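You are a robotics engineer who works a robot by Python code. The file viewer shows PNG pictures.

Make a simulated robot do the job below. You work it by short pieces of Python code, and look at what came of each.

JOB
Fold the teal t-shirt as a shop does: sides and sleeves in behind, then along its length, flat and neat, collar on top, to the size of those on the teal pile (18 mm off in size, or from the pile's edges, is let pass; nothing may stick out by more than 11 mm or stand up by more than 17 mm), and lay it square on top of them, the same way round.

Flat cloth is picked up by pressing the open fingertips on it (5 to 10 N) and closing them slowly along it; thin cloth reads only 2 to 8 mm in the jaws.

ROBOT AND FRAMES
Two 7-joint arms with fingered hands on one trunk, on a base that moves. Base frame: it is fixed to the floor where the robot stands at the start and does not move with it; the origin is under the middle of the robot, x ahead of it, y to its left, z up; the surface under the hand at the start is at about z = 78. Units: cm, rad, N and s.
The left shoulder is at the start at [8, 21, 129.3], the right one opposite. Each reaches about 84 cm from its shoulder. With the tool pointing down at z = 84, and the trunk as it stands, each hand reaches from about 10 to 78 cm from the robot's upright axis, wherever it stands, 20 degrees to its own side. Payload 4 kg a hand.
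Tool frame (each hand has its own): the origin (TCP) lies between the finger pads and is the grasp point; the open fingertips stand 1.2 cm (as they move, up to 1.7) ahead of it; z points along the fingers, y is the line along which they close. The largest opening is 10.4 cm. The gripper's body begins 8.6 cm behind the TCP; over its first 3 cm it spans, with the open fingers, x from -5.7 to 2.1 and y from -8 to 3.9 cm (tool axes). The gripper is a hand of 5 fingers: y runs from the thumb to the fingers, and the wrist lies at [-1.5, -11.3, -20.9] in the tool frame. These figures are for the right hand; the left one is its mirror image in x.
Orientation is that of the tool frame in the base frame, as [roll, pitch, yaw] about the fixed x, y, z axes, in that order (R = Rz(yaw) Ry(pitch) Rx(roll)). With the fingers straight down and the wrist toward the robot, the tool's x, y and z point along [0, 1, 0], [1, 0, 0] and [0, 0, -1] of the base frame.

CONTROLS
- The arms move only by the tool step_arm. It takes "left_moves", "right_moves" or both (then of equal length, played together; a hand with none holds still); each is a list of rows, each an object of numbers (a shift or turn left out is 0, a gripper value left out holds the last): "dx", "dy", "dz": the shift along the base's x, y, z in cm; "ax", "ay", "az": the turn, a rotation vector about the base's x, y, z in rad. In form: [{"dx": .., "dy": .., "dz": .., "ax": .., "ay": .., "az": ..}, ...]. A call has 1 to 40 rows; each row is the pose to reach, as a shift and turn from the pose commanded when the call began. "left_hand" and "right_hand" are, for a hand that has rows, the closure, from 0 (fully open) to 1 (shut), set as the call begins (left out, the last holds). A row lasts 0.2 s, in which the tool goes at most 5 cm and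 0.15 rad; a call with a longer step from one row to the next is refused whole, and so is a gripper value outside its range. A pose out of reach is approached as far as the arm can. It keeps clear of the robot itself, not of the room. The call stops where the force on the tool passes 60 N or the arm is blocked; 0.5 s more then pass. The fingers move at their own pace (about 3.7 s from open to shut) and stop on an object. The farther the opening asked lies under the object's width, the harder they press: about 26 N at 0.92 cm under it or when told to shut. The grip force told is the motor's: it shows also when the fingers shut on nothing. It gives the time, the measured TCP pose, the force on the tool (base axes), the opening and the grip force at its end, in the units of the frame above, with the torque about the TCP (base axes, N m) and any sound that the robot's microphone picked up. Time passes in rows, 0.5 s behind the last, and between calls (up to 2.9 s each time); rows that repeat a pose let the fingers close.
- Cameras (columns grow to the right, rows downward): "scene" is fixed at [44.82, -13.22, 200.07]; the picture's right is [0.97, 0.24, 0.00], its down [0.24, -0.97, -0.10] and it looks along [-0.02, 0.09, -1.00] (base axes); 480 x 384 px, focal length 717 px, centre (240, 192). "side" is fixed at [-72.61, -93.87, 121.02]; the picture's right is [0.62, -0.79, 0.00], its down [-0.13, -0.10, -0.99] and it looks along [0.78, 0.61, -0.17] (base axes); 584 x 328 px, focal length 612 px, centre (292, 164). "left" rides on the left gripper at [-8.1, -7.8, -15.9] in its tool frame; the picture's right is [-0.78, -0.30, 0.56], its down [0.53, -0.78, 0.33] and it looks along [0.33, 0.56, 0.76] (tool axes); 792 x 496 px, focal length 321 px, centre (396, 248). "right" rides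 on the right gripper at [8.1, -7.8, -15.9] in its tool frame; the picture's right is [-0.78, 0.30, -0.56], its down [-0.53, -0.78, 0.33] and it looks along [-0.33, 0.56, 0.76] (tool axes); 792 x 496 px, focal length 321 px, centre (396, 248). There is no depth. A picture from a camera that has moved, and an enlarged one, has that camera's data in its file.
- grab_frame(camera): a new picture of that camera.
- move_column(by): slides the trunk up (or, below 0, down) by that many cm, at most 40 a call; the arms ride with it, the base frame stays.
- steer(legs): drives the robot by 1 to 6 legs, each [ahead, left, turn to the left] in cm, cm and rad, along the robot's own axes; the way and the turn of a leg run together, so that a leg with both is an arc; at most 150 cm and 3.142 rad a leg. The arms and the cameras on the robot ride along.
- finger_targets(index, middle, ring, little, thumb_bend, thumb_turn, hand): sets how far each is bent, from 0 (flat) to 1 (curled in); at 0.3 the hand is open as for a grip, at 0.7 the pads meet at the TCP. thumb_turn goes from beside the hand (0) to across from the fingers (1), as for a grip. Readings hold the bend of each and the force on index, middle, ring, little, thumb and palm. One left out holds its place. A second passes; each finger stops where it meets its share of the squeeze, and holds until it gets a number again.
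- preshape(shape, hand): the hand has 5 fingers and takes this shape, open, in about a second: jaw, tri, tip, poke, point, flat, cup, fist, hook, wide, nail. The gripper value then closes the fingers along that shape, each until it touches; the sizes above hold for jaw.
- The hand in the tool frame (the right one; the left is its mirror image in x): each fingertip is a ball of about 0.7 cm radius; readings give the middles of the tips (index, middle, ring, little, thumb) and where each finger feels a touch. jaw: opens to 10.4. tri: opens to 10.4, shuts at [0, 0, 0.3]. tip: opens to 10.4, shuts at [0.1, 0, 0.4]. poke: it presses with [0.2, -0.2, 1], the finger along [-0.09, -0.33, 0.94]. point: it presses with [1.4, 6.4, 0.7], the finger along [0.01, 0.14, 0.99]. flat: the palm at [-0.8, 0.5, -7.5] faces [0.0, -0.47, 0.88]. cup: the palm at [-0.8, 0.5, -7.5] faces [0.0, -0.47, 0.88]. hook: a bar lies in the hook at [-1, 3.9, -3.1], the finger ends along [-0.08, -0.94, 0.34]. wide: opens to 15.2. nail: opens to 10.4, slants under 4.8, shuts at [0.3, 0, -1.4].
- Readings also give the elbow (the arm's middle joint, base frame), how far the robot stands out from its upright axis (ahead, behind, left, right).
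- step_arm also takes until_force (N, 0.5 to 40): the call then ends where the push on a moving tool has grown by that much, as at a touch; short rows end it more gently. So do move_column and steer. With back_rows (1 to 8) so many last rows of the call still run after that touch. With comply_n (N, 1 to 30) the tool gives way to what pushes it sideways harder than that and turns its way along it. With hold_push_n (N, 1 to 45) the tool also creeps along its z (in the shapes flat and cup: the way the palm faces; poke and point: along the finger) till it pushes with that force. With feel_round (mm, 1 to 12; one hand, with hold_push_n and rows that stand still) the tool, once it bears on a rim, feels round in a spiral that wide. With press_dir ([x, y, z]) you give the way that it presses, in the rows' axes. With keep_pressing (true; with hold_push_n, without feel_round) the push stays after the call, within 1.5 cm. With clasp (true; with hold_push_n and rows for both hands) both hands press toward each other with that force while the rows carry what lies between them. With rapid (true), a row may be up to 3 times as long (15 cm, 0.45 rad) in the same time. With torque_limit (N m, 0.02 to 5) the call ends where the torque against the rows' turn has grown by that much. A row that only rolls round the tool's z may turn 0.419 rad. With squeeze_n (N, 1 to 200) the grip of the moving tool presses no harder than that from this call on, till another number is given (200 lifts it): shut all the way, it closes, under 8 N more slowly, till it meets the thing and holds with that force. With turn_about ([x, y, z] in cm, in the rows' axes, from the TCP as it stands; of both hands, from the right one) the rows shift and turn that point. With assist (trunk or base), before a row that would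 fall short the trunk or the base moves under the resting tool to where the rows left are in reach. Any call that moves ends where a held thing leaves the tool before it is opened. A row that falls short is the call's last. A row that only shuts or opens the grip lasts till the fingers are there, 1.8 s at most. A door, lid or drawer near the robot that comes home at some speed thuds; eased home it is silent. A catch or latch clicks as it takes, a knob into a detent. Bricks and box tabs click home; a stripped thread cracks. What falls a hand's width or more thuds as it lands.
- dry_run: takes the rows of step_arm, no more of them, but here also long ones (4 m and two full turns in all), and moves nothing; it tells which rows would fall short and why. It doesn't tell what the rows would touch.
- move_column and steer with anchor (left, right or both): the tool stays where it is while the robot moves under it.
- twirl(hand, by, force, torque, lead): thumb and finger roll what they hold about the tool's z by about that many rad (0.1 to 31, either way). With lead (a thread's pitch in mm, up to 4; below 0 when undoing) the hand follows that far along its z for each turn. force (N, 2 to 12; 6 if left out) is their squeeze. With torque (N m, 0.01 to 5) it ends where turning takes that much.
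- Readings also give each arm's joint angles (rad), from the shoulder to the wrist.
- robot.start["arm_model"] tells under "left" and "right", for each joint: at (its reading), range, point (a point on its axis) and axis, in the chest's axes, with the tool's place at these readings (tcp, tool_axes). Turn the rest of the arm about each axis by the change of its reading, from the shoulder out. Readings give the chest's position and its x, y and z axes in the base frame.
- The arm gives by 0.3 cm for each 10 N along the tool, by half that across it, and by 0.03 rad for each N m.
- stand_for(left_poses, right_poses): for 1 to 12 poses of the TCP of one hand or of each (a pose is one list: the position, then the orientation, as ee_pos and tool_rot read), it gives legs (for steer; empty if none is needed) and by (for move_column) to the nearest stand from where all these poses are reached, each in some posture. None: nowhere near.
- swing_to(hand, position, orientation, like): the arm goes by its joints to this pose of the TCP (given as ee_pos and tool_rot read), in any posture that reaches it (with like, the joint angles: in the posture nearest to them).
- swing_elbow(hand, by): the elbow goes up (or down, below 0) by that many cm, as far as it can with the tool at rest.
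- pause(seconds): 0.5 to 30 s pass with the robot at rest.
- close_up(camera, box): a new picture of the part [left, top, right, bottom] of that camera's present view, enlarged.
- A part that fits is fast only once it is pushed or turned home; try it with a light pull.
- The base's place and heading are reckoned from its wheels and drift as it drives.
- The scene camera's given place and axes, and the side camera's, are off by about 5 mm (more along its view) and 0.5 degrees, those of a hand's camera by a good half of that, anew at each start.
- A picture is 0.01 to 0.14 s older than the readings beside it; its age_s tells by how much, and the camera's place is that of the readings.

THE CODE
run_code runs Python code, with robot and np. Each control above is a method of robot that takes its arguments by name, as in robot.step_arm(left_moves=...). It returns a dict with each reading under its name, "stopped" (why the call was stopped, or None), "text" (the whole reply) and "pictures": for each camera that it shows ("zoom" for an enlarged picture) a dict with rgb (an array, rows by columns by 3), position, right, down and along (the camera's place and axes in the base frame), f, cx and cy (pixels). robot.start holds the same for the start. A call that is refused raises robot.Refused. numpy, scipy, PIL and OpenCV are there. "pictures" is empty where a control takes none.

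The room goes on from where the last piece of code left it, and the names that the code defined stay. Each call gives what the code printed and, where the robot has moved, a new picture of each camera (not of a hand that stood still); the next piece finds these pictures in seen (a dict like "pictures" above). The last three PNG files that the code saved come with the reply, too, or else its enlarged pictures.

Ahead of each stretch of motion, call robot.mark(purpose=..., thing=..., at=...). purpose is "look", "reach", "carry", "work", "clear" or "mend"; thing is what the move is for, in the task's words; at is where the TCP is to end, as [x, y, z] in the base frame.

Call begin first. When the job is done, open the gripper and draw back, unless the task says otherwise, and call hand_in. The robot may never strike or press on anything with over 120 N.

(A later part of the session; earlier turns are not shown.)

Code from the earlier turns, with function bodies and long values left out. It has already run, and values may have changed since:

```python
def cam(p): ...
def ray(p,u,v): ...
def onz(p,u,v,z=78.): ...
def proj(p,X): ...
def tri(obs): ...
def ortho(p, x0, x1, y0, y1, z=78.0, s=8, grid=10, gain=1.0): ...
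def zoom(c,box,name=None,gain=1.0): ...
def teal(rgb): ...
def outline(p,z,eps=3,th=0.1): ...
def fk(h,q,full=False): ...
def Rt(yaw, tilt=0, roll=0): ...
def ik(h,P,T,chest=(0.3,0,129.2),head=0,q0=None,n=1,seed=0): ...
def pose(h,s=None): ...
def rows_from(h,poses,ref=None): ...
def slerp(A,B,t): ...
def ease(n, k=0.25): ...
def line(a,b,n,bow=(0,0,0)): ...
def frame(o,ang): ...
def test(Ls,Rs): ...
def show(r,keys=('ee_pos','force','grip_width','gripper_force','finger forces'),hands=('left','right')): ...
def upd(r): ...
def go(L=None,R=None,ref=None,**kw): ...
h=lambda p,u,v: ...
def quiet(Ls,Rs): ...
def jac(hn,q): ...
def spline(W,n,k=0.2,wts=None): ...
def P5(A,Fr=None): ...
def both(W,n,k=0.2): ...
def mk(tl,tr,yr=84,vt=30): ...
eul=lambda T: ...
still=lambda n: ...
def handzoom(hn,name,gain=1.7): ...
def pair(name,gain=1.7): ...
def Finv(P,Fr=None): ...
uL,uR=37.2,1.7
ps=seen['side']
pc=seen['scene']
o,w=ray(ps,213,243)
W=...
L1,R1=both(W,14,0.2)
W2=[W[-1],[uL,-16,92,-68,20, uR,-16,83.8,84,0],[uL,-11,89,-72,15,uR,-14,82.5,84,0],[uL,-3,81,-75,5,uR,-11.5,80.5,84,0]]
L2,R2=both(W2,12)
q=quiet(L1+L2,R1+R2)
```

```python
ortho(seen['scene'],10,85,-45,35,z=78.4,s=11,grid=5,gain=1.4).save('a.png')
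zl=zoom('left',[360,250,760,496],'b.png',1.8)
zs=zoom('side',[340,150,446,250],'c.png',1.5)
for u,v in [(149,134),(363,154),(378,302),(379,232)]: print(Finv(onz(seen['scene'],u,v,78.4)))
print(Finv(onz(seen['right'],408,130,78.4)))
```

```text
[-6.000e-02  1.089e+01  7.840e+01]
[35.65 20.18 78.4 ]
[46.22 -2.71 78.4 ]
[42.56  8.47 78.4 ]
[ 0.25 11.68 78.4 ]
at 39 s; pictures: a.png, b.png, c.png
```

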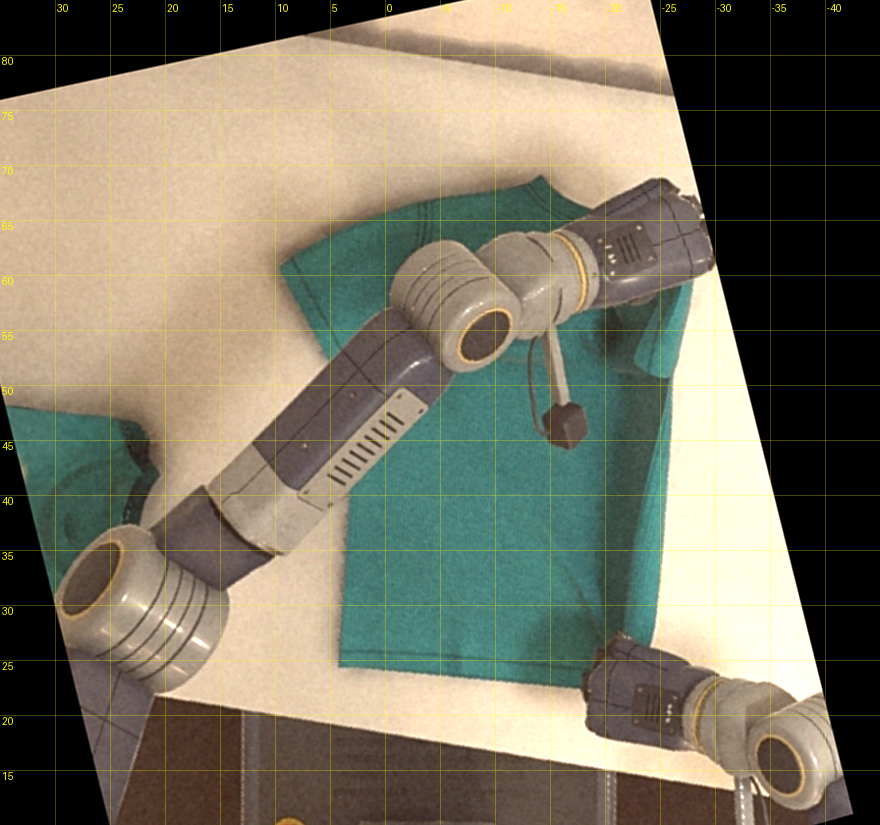

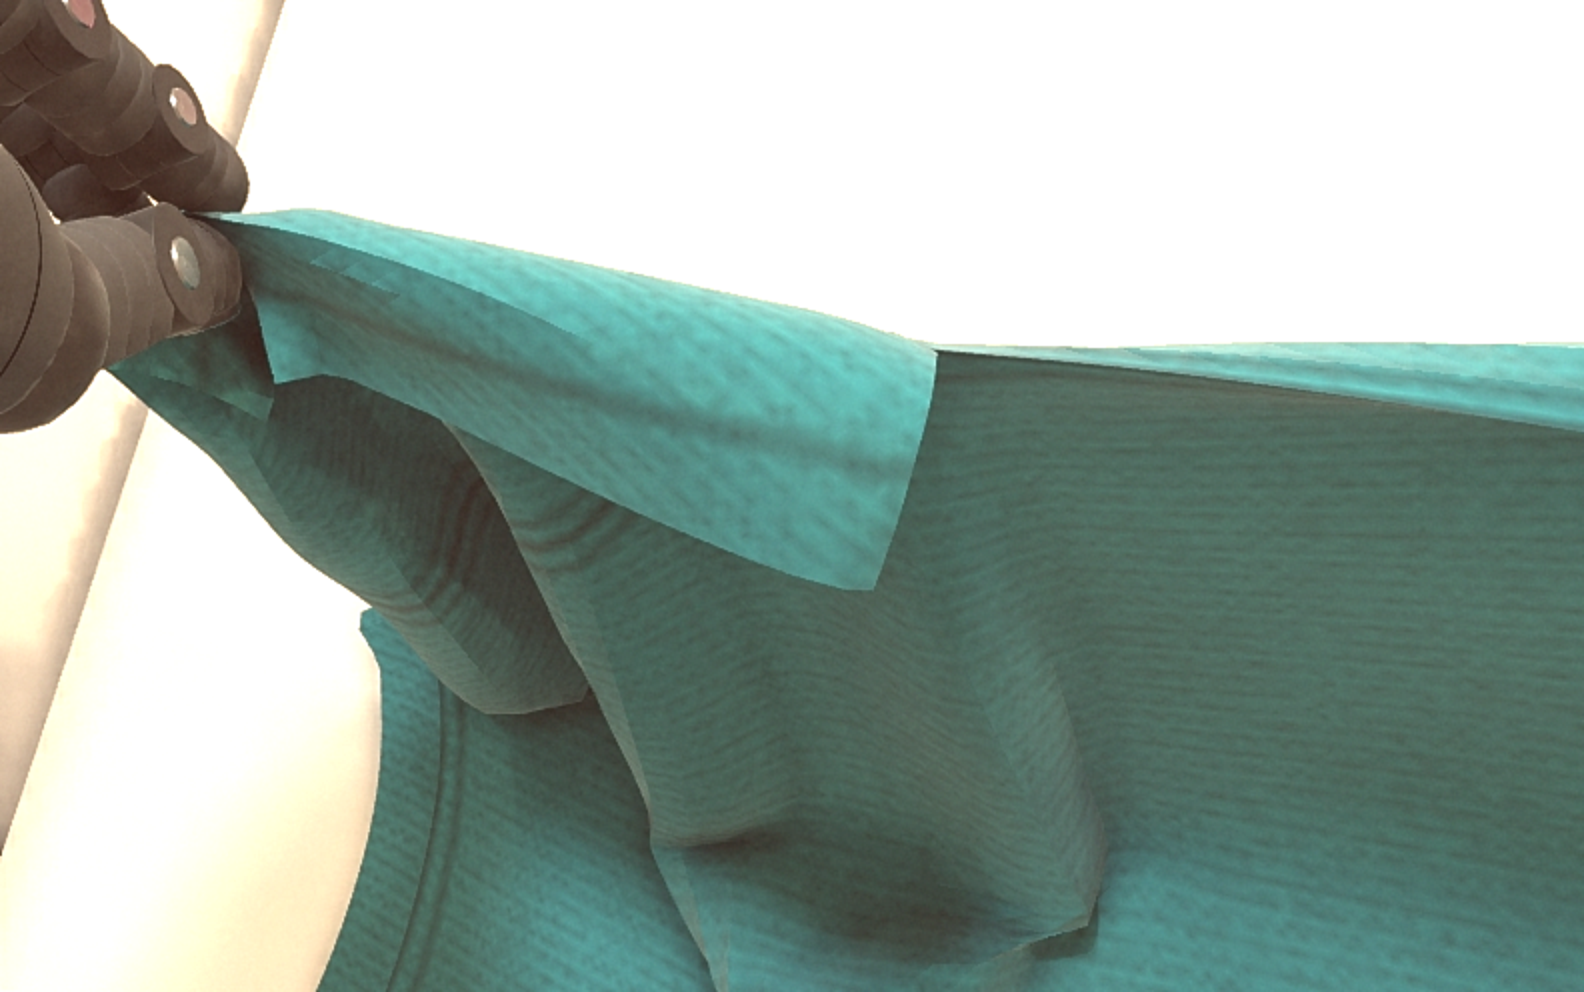

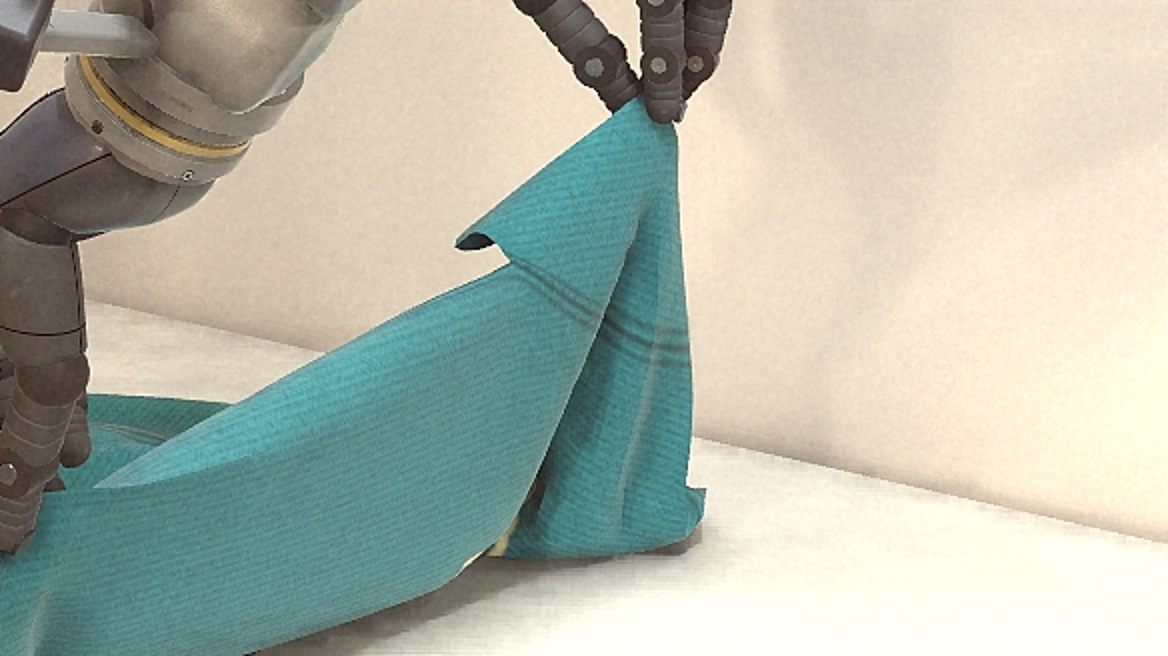

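```python
W=[[uL,-15,96,-68,20, uR,-14.8,87.3,84,0],
   [uL-2,-16.2,94.8,-70,20, uR-2,-16,86,84,0],
   [uL-4,-17.8,93,-72,20, uR-4,-17.3,84.3,84,0]]
L1,R1=both(W,7,0.3)
q=quiet(L1,R1);print(q)
def views(r,names=('a.png','b.png'),box=(10,80,-42,25),sbox=[180,170,440,300]):
    ortho(r['pictures']['scene'],*box,z=78.4,s=12,grid=5,gain=1.4).save(names[0])
    zoom('side',sbox,names[1],1.4)
if q.startswith('every'):
    robot.mark(purpose='work',thing='teal t-shirt: draw the ruck out',at=L1[-1][0].tolist())
    r=go(L1,R1);views(r)
```

```text
every row is in reach
t 41.0 stopped None chest [0.24, -0.2, 124.29]
  left {'ee_pos': [54.4, -27.9, 93.02], 'force': [-0.3, -2.2, 1.1], 'grip_width': 0.0, 'gripper_force': 26.3, 'finger forces': [0.1, 0.0, 0.0, 0.0, 0.0, 0.0]}
  right {'ee_pos': [19.19, -23.67, 84.28], 'force': [0.1, 1.2, 2.1], 'grip_width': 0.0, 'gripper_force': 26.1, 'finger forces': [0.0, 0.0, 0.0, 0.0, 0.0, 0.0]}
Traceback (most recent call last):
  File "code26", line 12, in <module>
    r=go(L1,R1);views(r)
                ~~~~~^^^
  File "code26", line 8, in views
    ortho(r['pictures']['scene'],*box,z=78.4,s=12,grid=5,gain=1.4).save(names[0])
          ~~~~~~~~~~~~~^^^^^^^^^
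KeyError: 'scene'
at 41 s; pictures: scene, right, left, side
```

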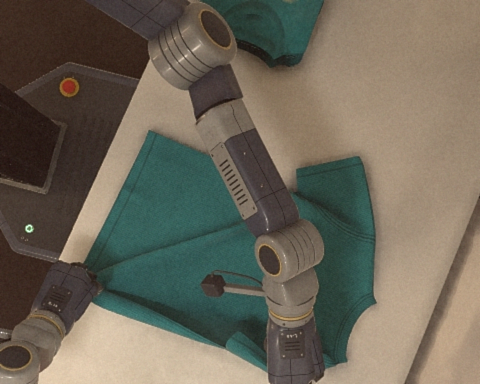

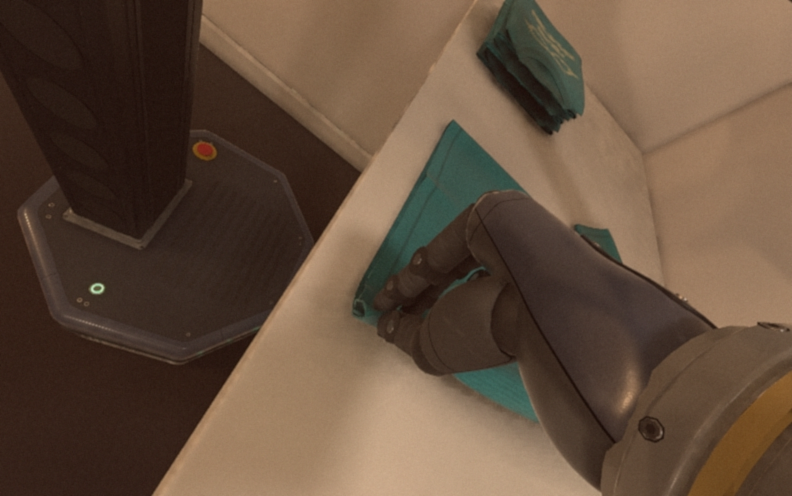

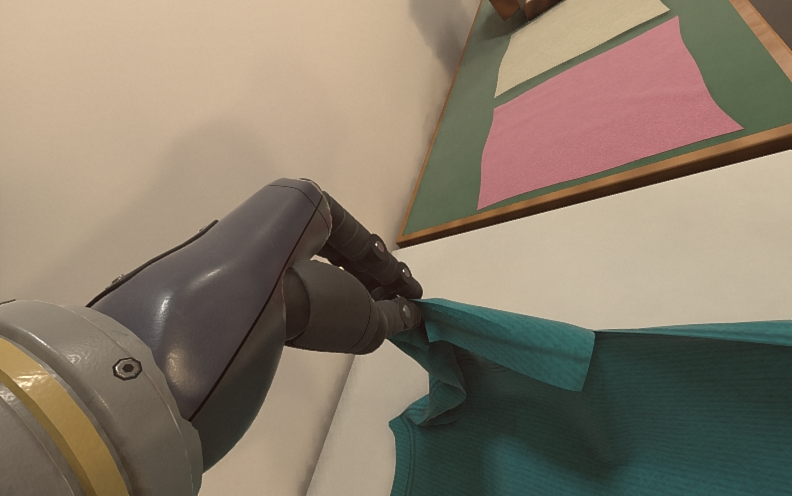

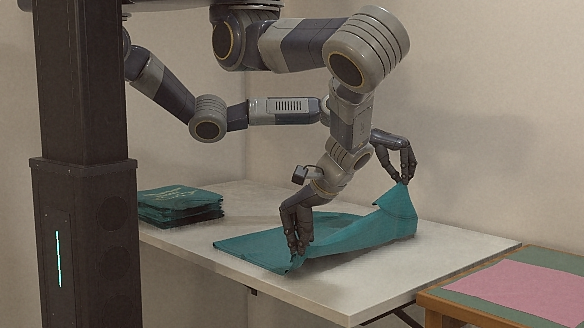

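```python
def grab(c): return robot.grab_frame(camera=c)['pictures'][c]
def views(names=('a.png','b.png'),box=(10,80,-42,25),sbox=[180,170,440,300]):
    p=grab('scene');ortho(p,*box,z=78.4,s=12,grid=5,gain=1.4).save(names[0])
    zoom('side',sbox,names[1],1.4);return p
p=views()
zl=zoom('left',[360,250,760,496],'c.png',1.6)
for u,v in [(149.5,130),(360,156),(297,168),(298,193),(376,302),(375,239),(345,363)]: print(Finv(onz(p,u,v,78.4)))
```

```text
[-0.22 11.57 78.4 ]
[35.28 19.68 78.4 ]
[25.83 14.03 78.4 ]
[27.43 10.04 78.4 ]
[45.9  -2.82 78.4 ]
[42.31  7.12 78.4 ]
[ 44.31 -14.12  78.4 ]
at 41 s; pictures: a.png, b.png, c.png
```

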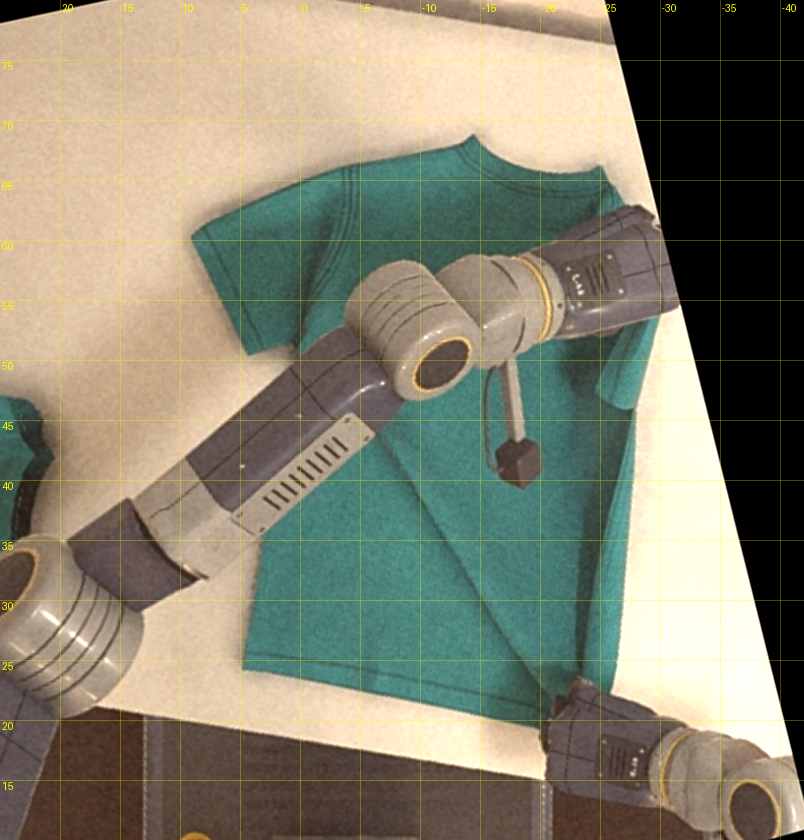

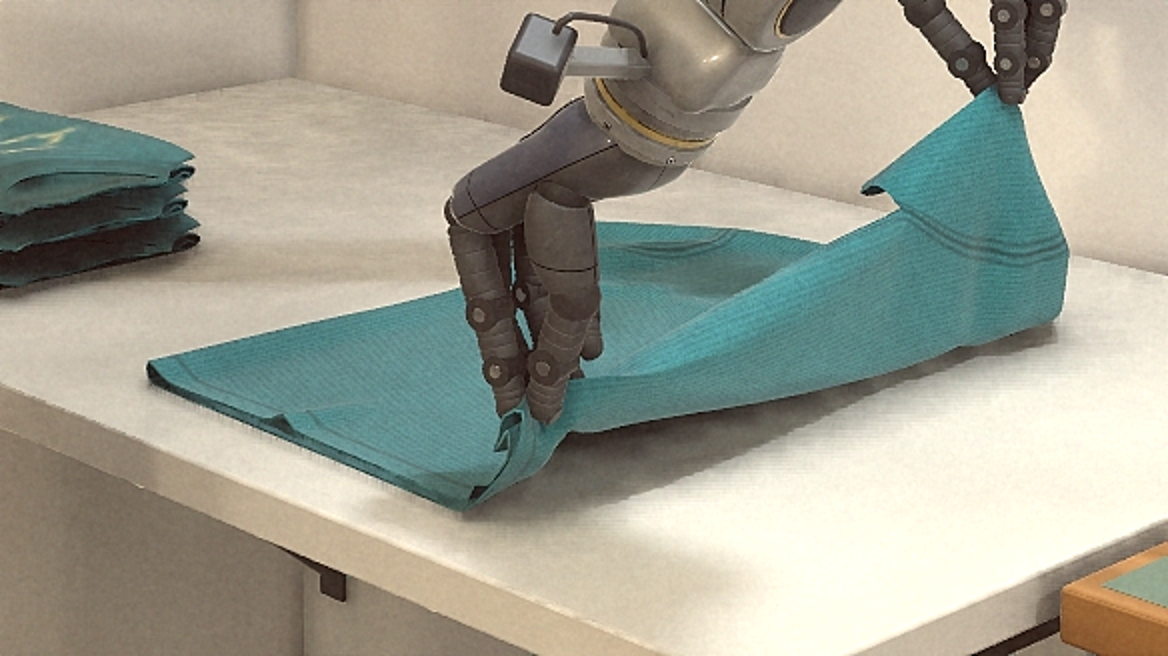

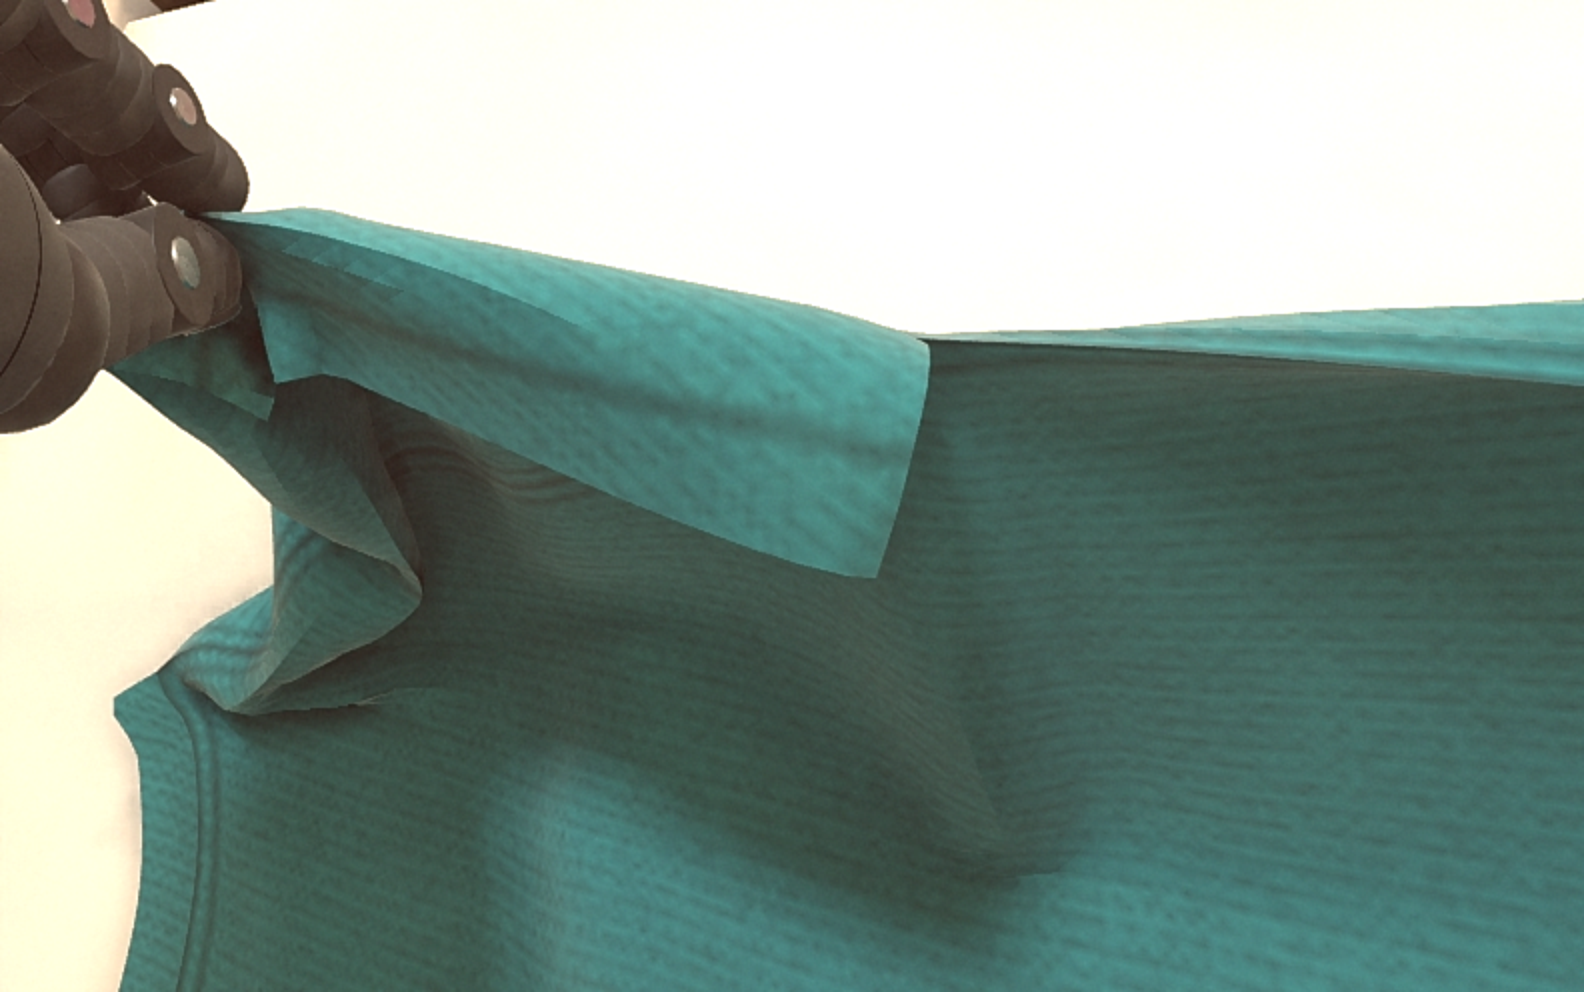

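```python
W=[[33.2,-17.8,93,-72,20, -2.3,-17.3,84.3,84,0],
   [33.6,-14.0,91,-75,17, -1.9,-16.2,83.2,84,0],
   [34.0,-9.5,88,-78,12, -1.5,-14.8,82.4,84,0],
   [34.3,-6.2,84,-80,6, -1.2,-13.6,81.5,84,0]]
L1,R1=both(W,9,0.3)
q=quiet(L1,R1);print(q)
if q.startswith('every'):
    robot.mark(purpose='work',thing='teal t-shirt: fold the first side and sleeve onto the back',at=L1[-1][0].tolist())
    r=go(L1,R1);p=views()
```

```text
every row is in reach
t 43.5 stopped None chest [0.26, -0.17, 124.26]
  left {'ee_pos': [56.82, -16.41, 84.01], 'force': [0.6, -0.6, 0.7], 'grip_width': 0.0, 'gripper_force': 26.1, 'finger forces': [0.1, 0.0, 0.1, 0.0, 0.1, 0.1]}
  right {'ee_pos': [20.72, -20.03, 81.5], 'force': [1.3, -0.4, 0.8], 'grip_width': 0.0, 'gripper_force': 25.9, 'finger forces': [0.1, 0.0, 0.1, 0.0, 0.0, 0.0]}
at 44 s; pictures: scene, right, left, side, a.png, b.png
```

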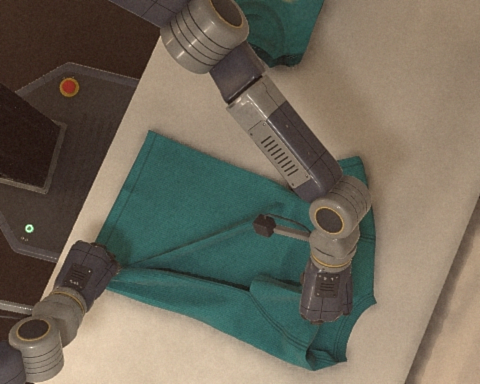

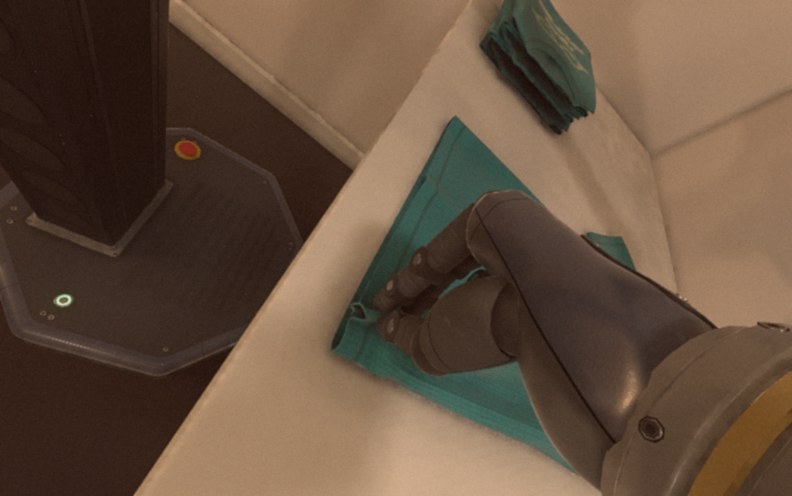

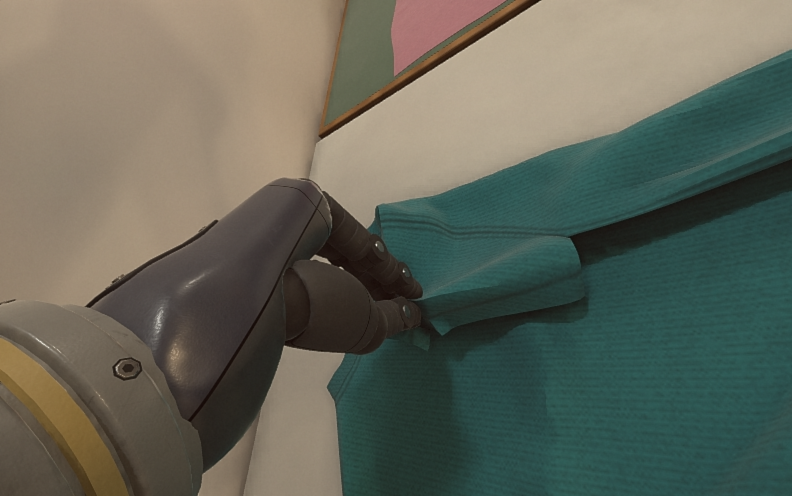

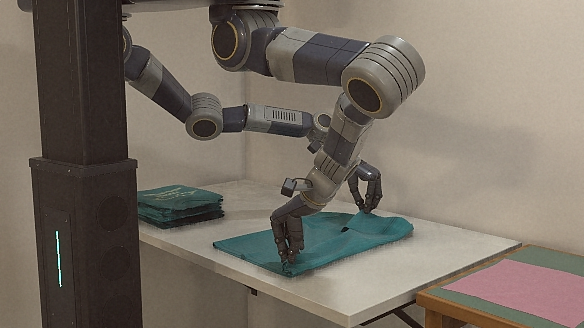

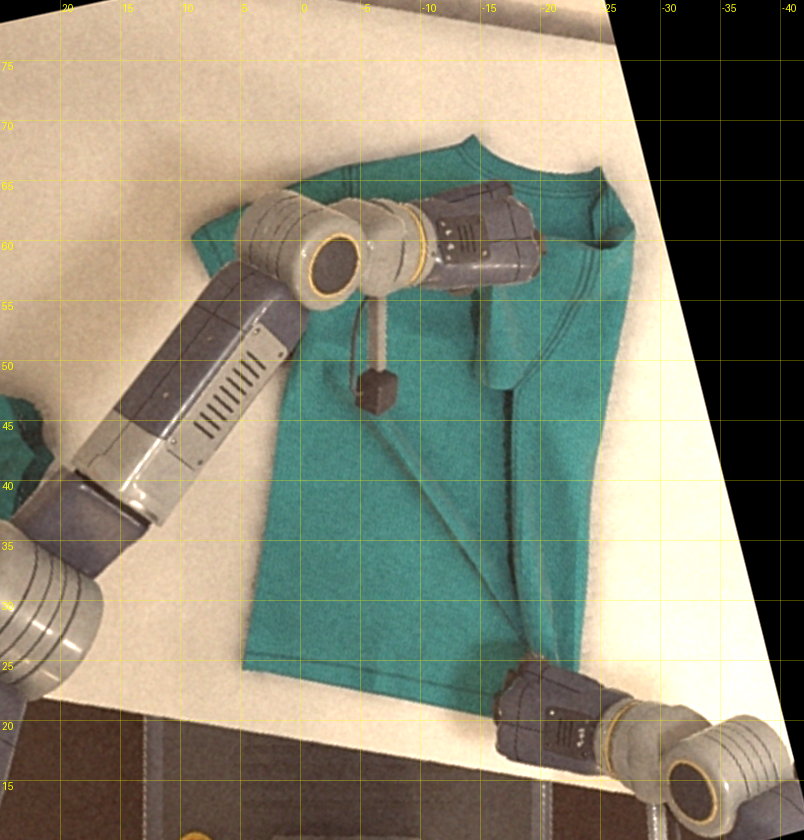

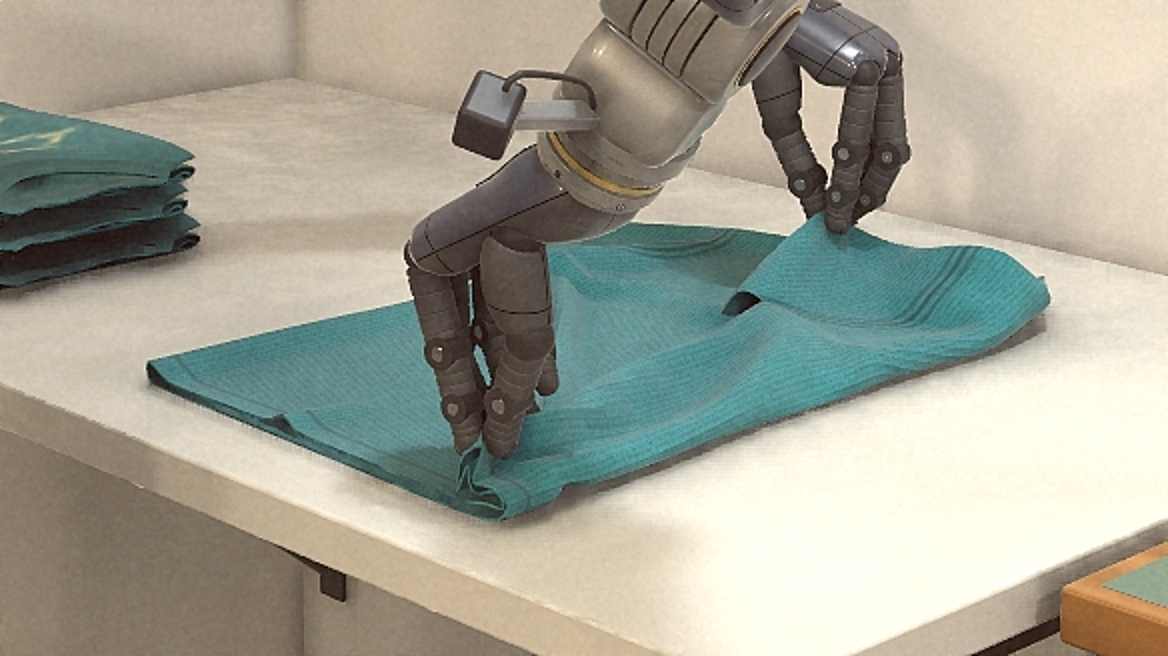

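```python
W=[[34.3,-6.2,84,-80,6, -1.2,-13.6,81.5,84,0],
   [34.3,-6.9,80.6,-80,0, -1.2,-14.2,80.2,84,0]]
L1,R1=both(W,5,0.3)
print(quiet(L1,R1))
robot.mark(purpose='work',thing='teal t-shirt: fold the first side and sleeve onto the back',at=L1[-1][0].tolist())
r=go(L1,R1)
robot.mark(purpose='clear',thing='teal t-shirt: let go of the sleeve',at=(L1[-1][0]+[0,0,4]).tolist())
a=pose('left')
Lq=[a]*6+line(a,(a[0]+[0,0,4],a[1]),4)
r=go(Lq,None,left_hand=0.62);p=views()
zl=zoom('left',[300,150,700,400],'c.png',1.6)
```

```text
every row is in reach
t 45.3 stopped None chest [0.25, -0.18, 124.26]
  left {'ee_pos': [56.75, -17.18, 80.64], 'force': [0.0, 0.0, 1.0], 'grip_width': 0.0, 'gripper_force': 26.4, 'finger forces': [0.1, 0.0, 0.1, 0.1, 0.0, 0.0]}
  right {'ee_pos': [20.64, -20.7, 80.21], 'force': [0.7, 0.6, 1.0], 'grip_width': 0.0, 'gripper_force': 25.5, 'finger forces': [0.0, 0.0, 0.0, 0.1, 0.0, 0.1]}
t 48.4 stopped None chest [0.27, -0.18, 124.26]
  left {'ee_pos': [56.68, -17.15, 84.58], 'force': [-0.3, -0.2, 0.5], 'grip_width': 4.05, 'gripper_force': 0.0, 'finger forces': [0.0, 0.1, 0.0, 0.0, 0.0, 0.1]}
  right {'ee_pos': [20.65, -20.71, 80.22], 'force': [0.7, 0.6, 1.1], 'grip_width': 0.0, 'gripper_force': 26.0, 'finger forces': [0.0, 0.0, 0.0, 0.1, 0.0, 0.0]}
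at 48 s; pictures: scene, right, left, side, a.png, b.png, c.png
```

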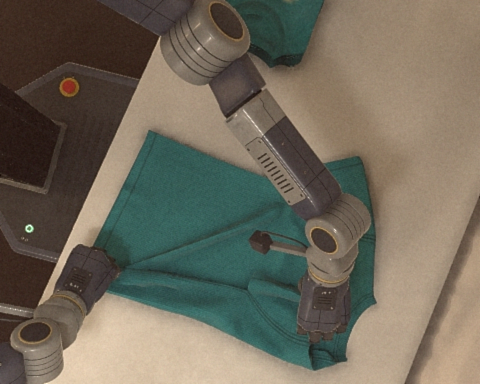

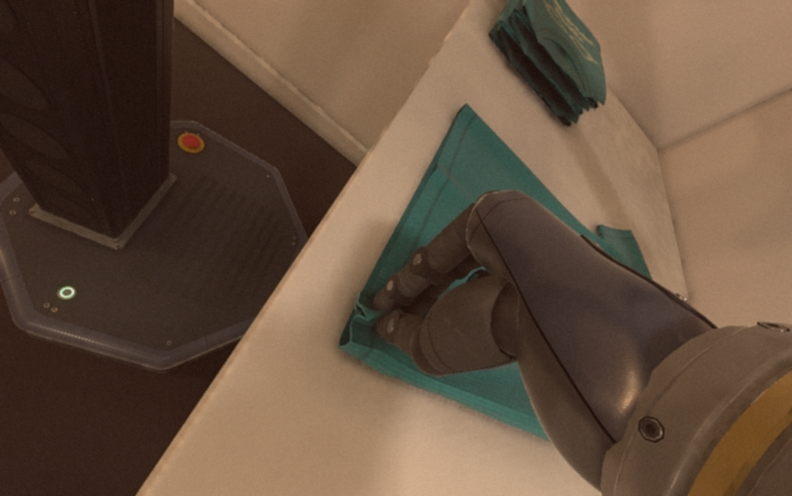

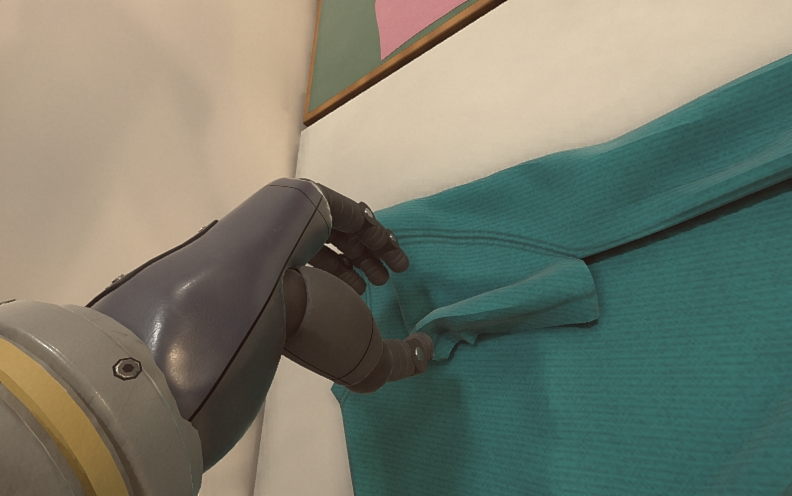

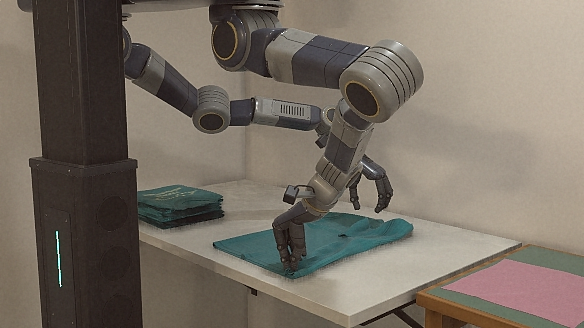

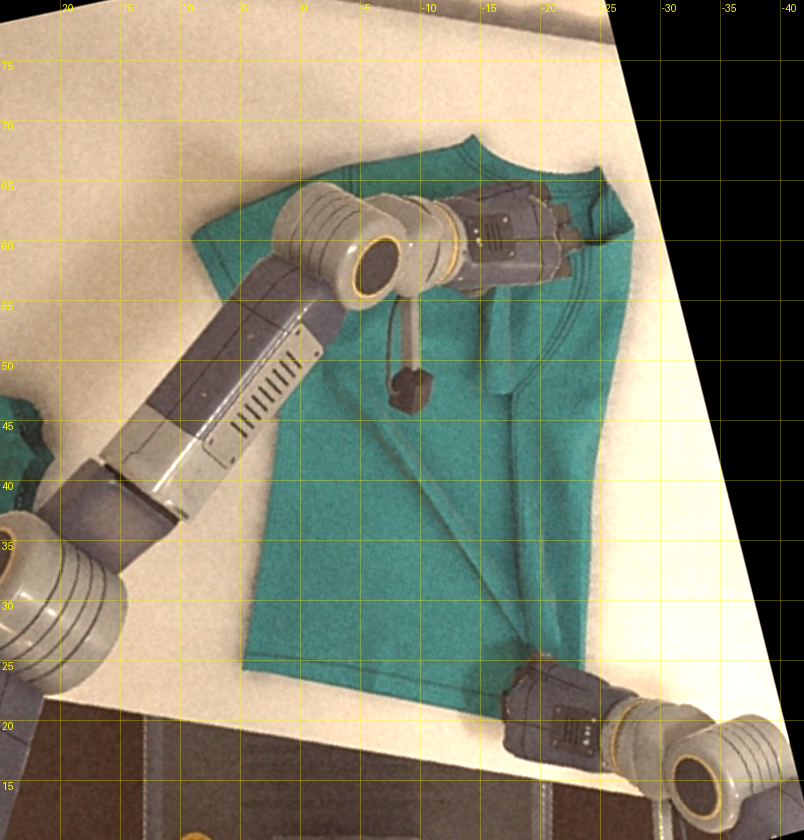

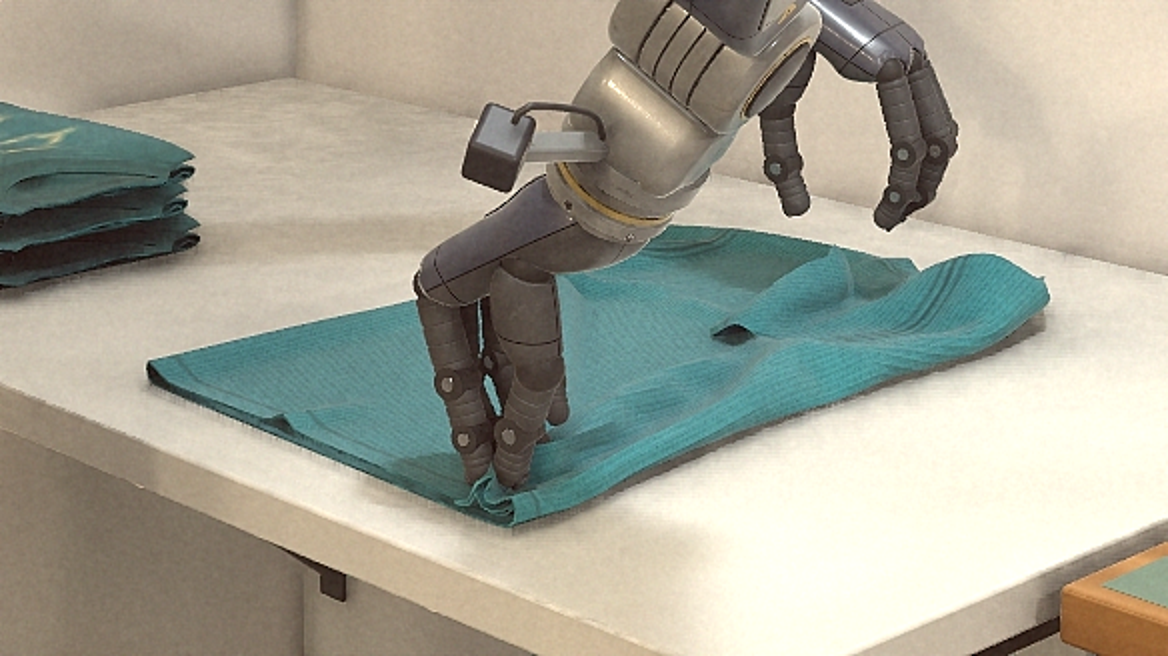

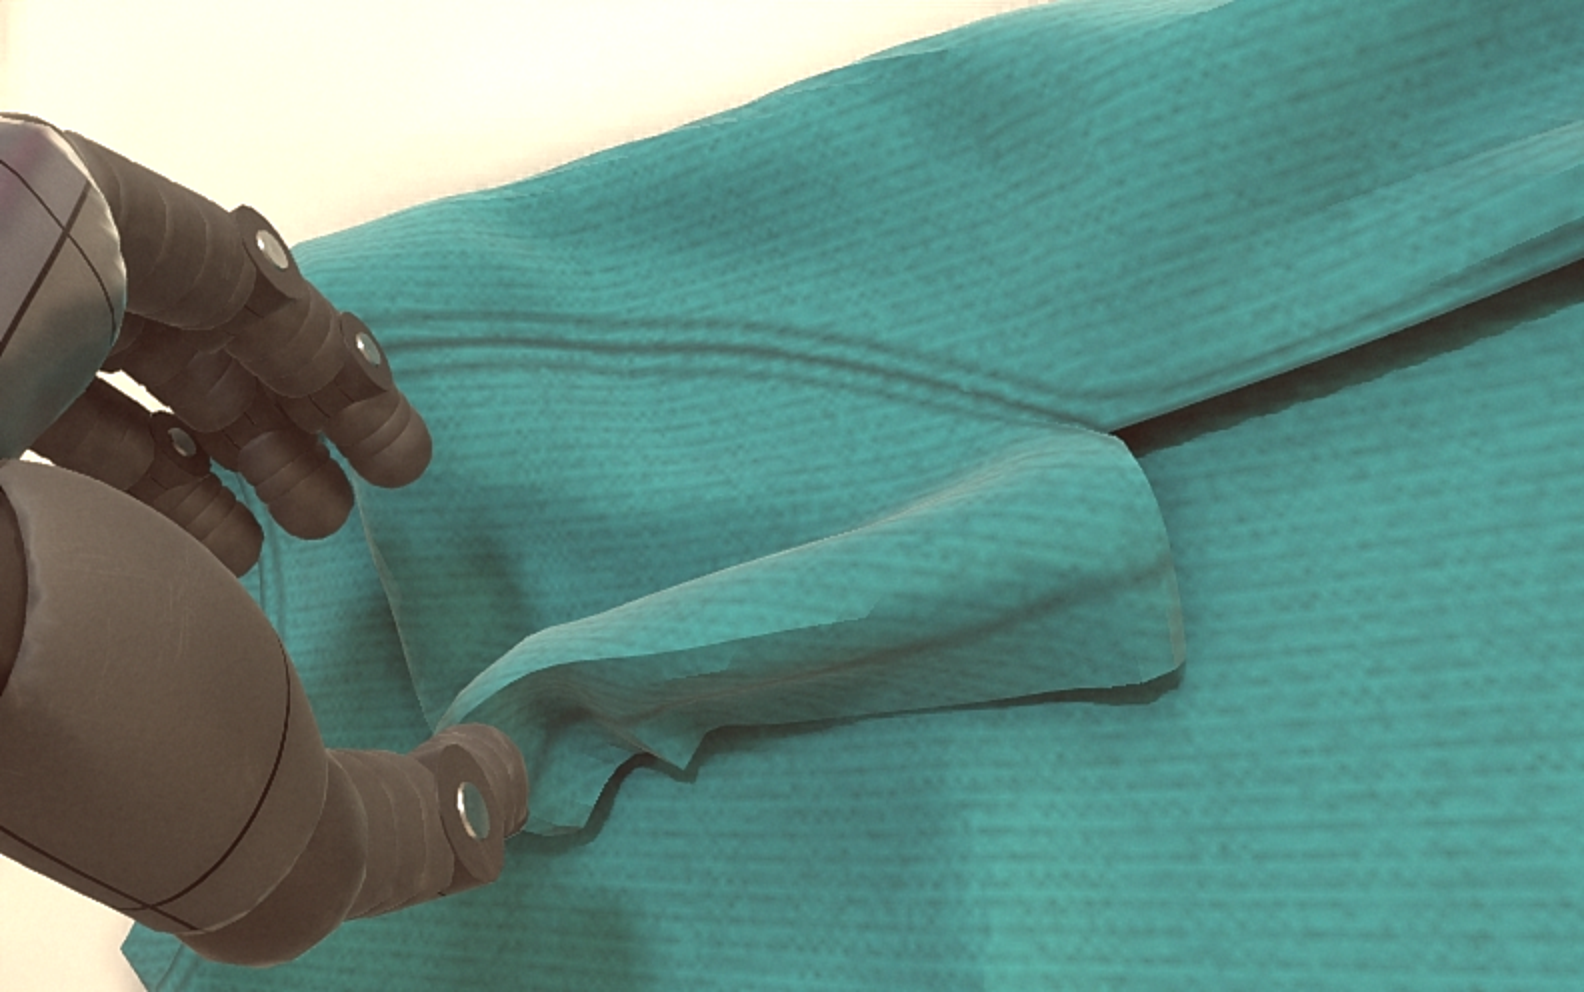

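```python
def path(W,n,k=0.25):
    A=spline(W,n,k);return [(a[:3],Rt(*a[3:])) for a in A]
L1=path([[56.7,-17.15,84.6,-80,0],[54.6,-15.8,83,-80,0],[54.0,-15.4,80.25,-80,0]],6)
L2=path([[54.0,-15.4,80.25,-80,0],[53.6,-10.5,80.2,-80,0],[53.2,-6,80.2,-80,0],[53.2,-4,82,-80,0],[53.4,-3.5,85,-80,0]],14,0.15)
q=quiet(L1+L2,None);print(q)
if q.startswith('every'):
    robot.mark(purpose='work',thing='teal t-shirt: smooth the folded sleeve',at=L2[-1][0].tolist())
    r=go(L1+L2,None,left_hand=0.25);p=views()
    zl=zoom('left',[330,60,730,360],'c.png',1.6)
```

```text
every row is in reach
t 52.7 stopped None chest [0.25, -0.12, 124.22]
  left {'ee_pos': [53.34, -3.53, 85.01], 'force': [0.7, -0.7, -0.5], 'grip_width': 7.68, 'gripper_force': 0.1, 'finger forces': [0.1, 0.0, 0.1, 0.0, 0.0, 0.1]}
  right {'ee_pos': [20.65, -20.7, 80.21], 'force': [0.7, 0.5, 1.1], 'grip_width': 0.0, 'gripper_force': 25.6, 'finger forces': [0.1, 0.0, 0.0, 0.1, 0.0, 0.0]}
at 53 s; pictures: scene, left, side, a.png, b.png, c.png
```

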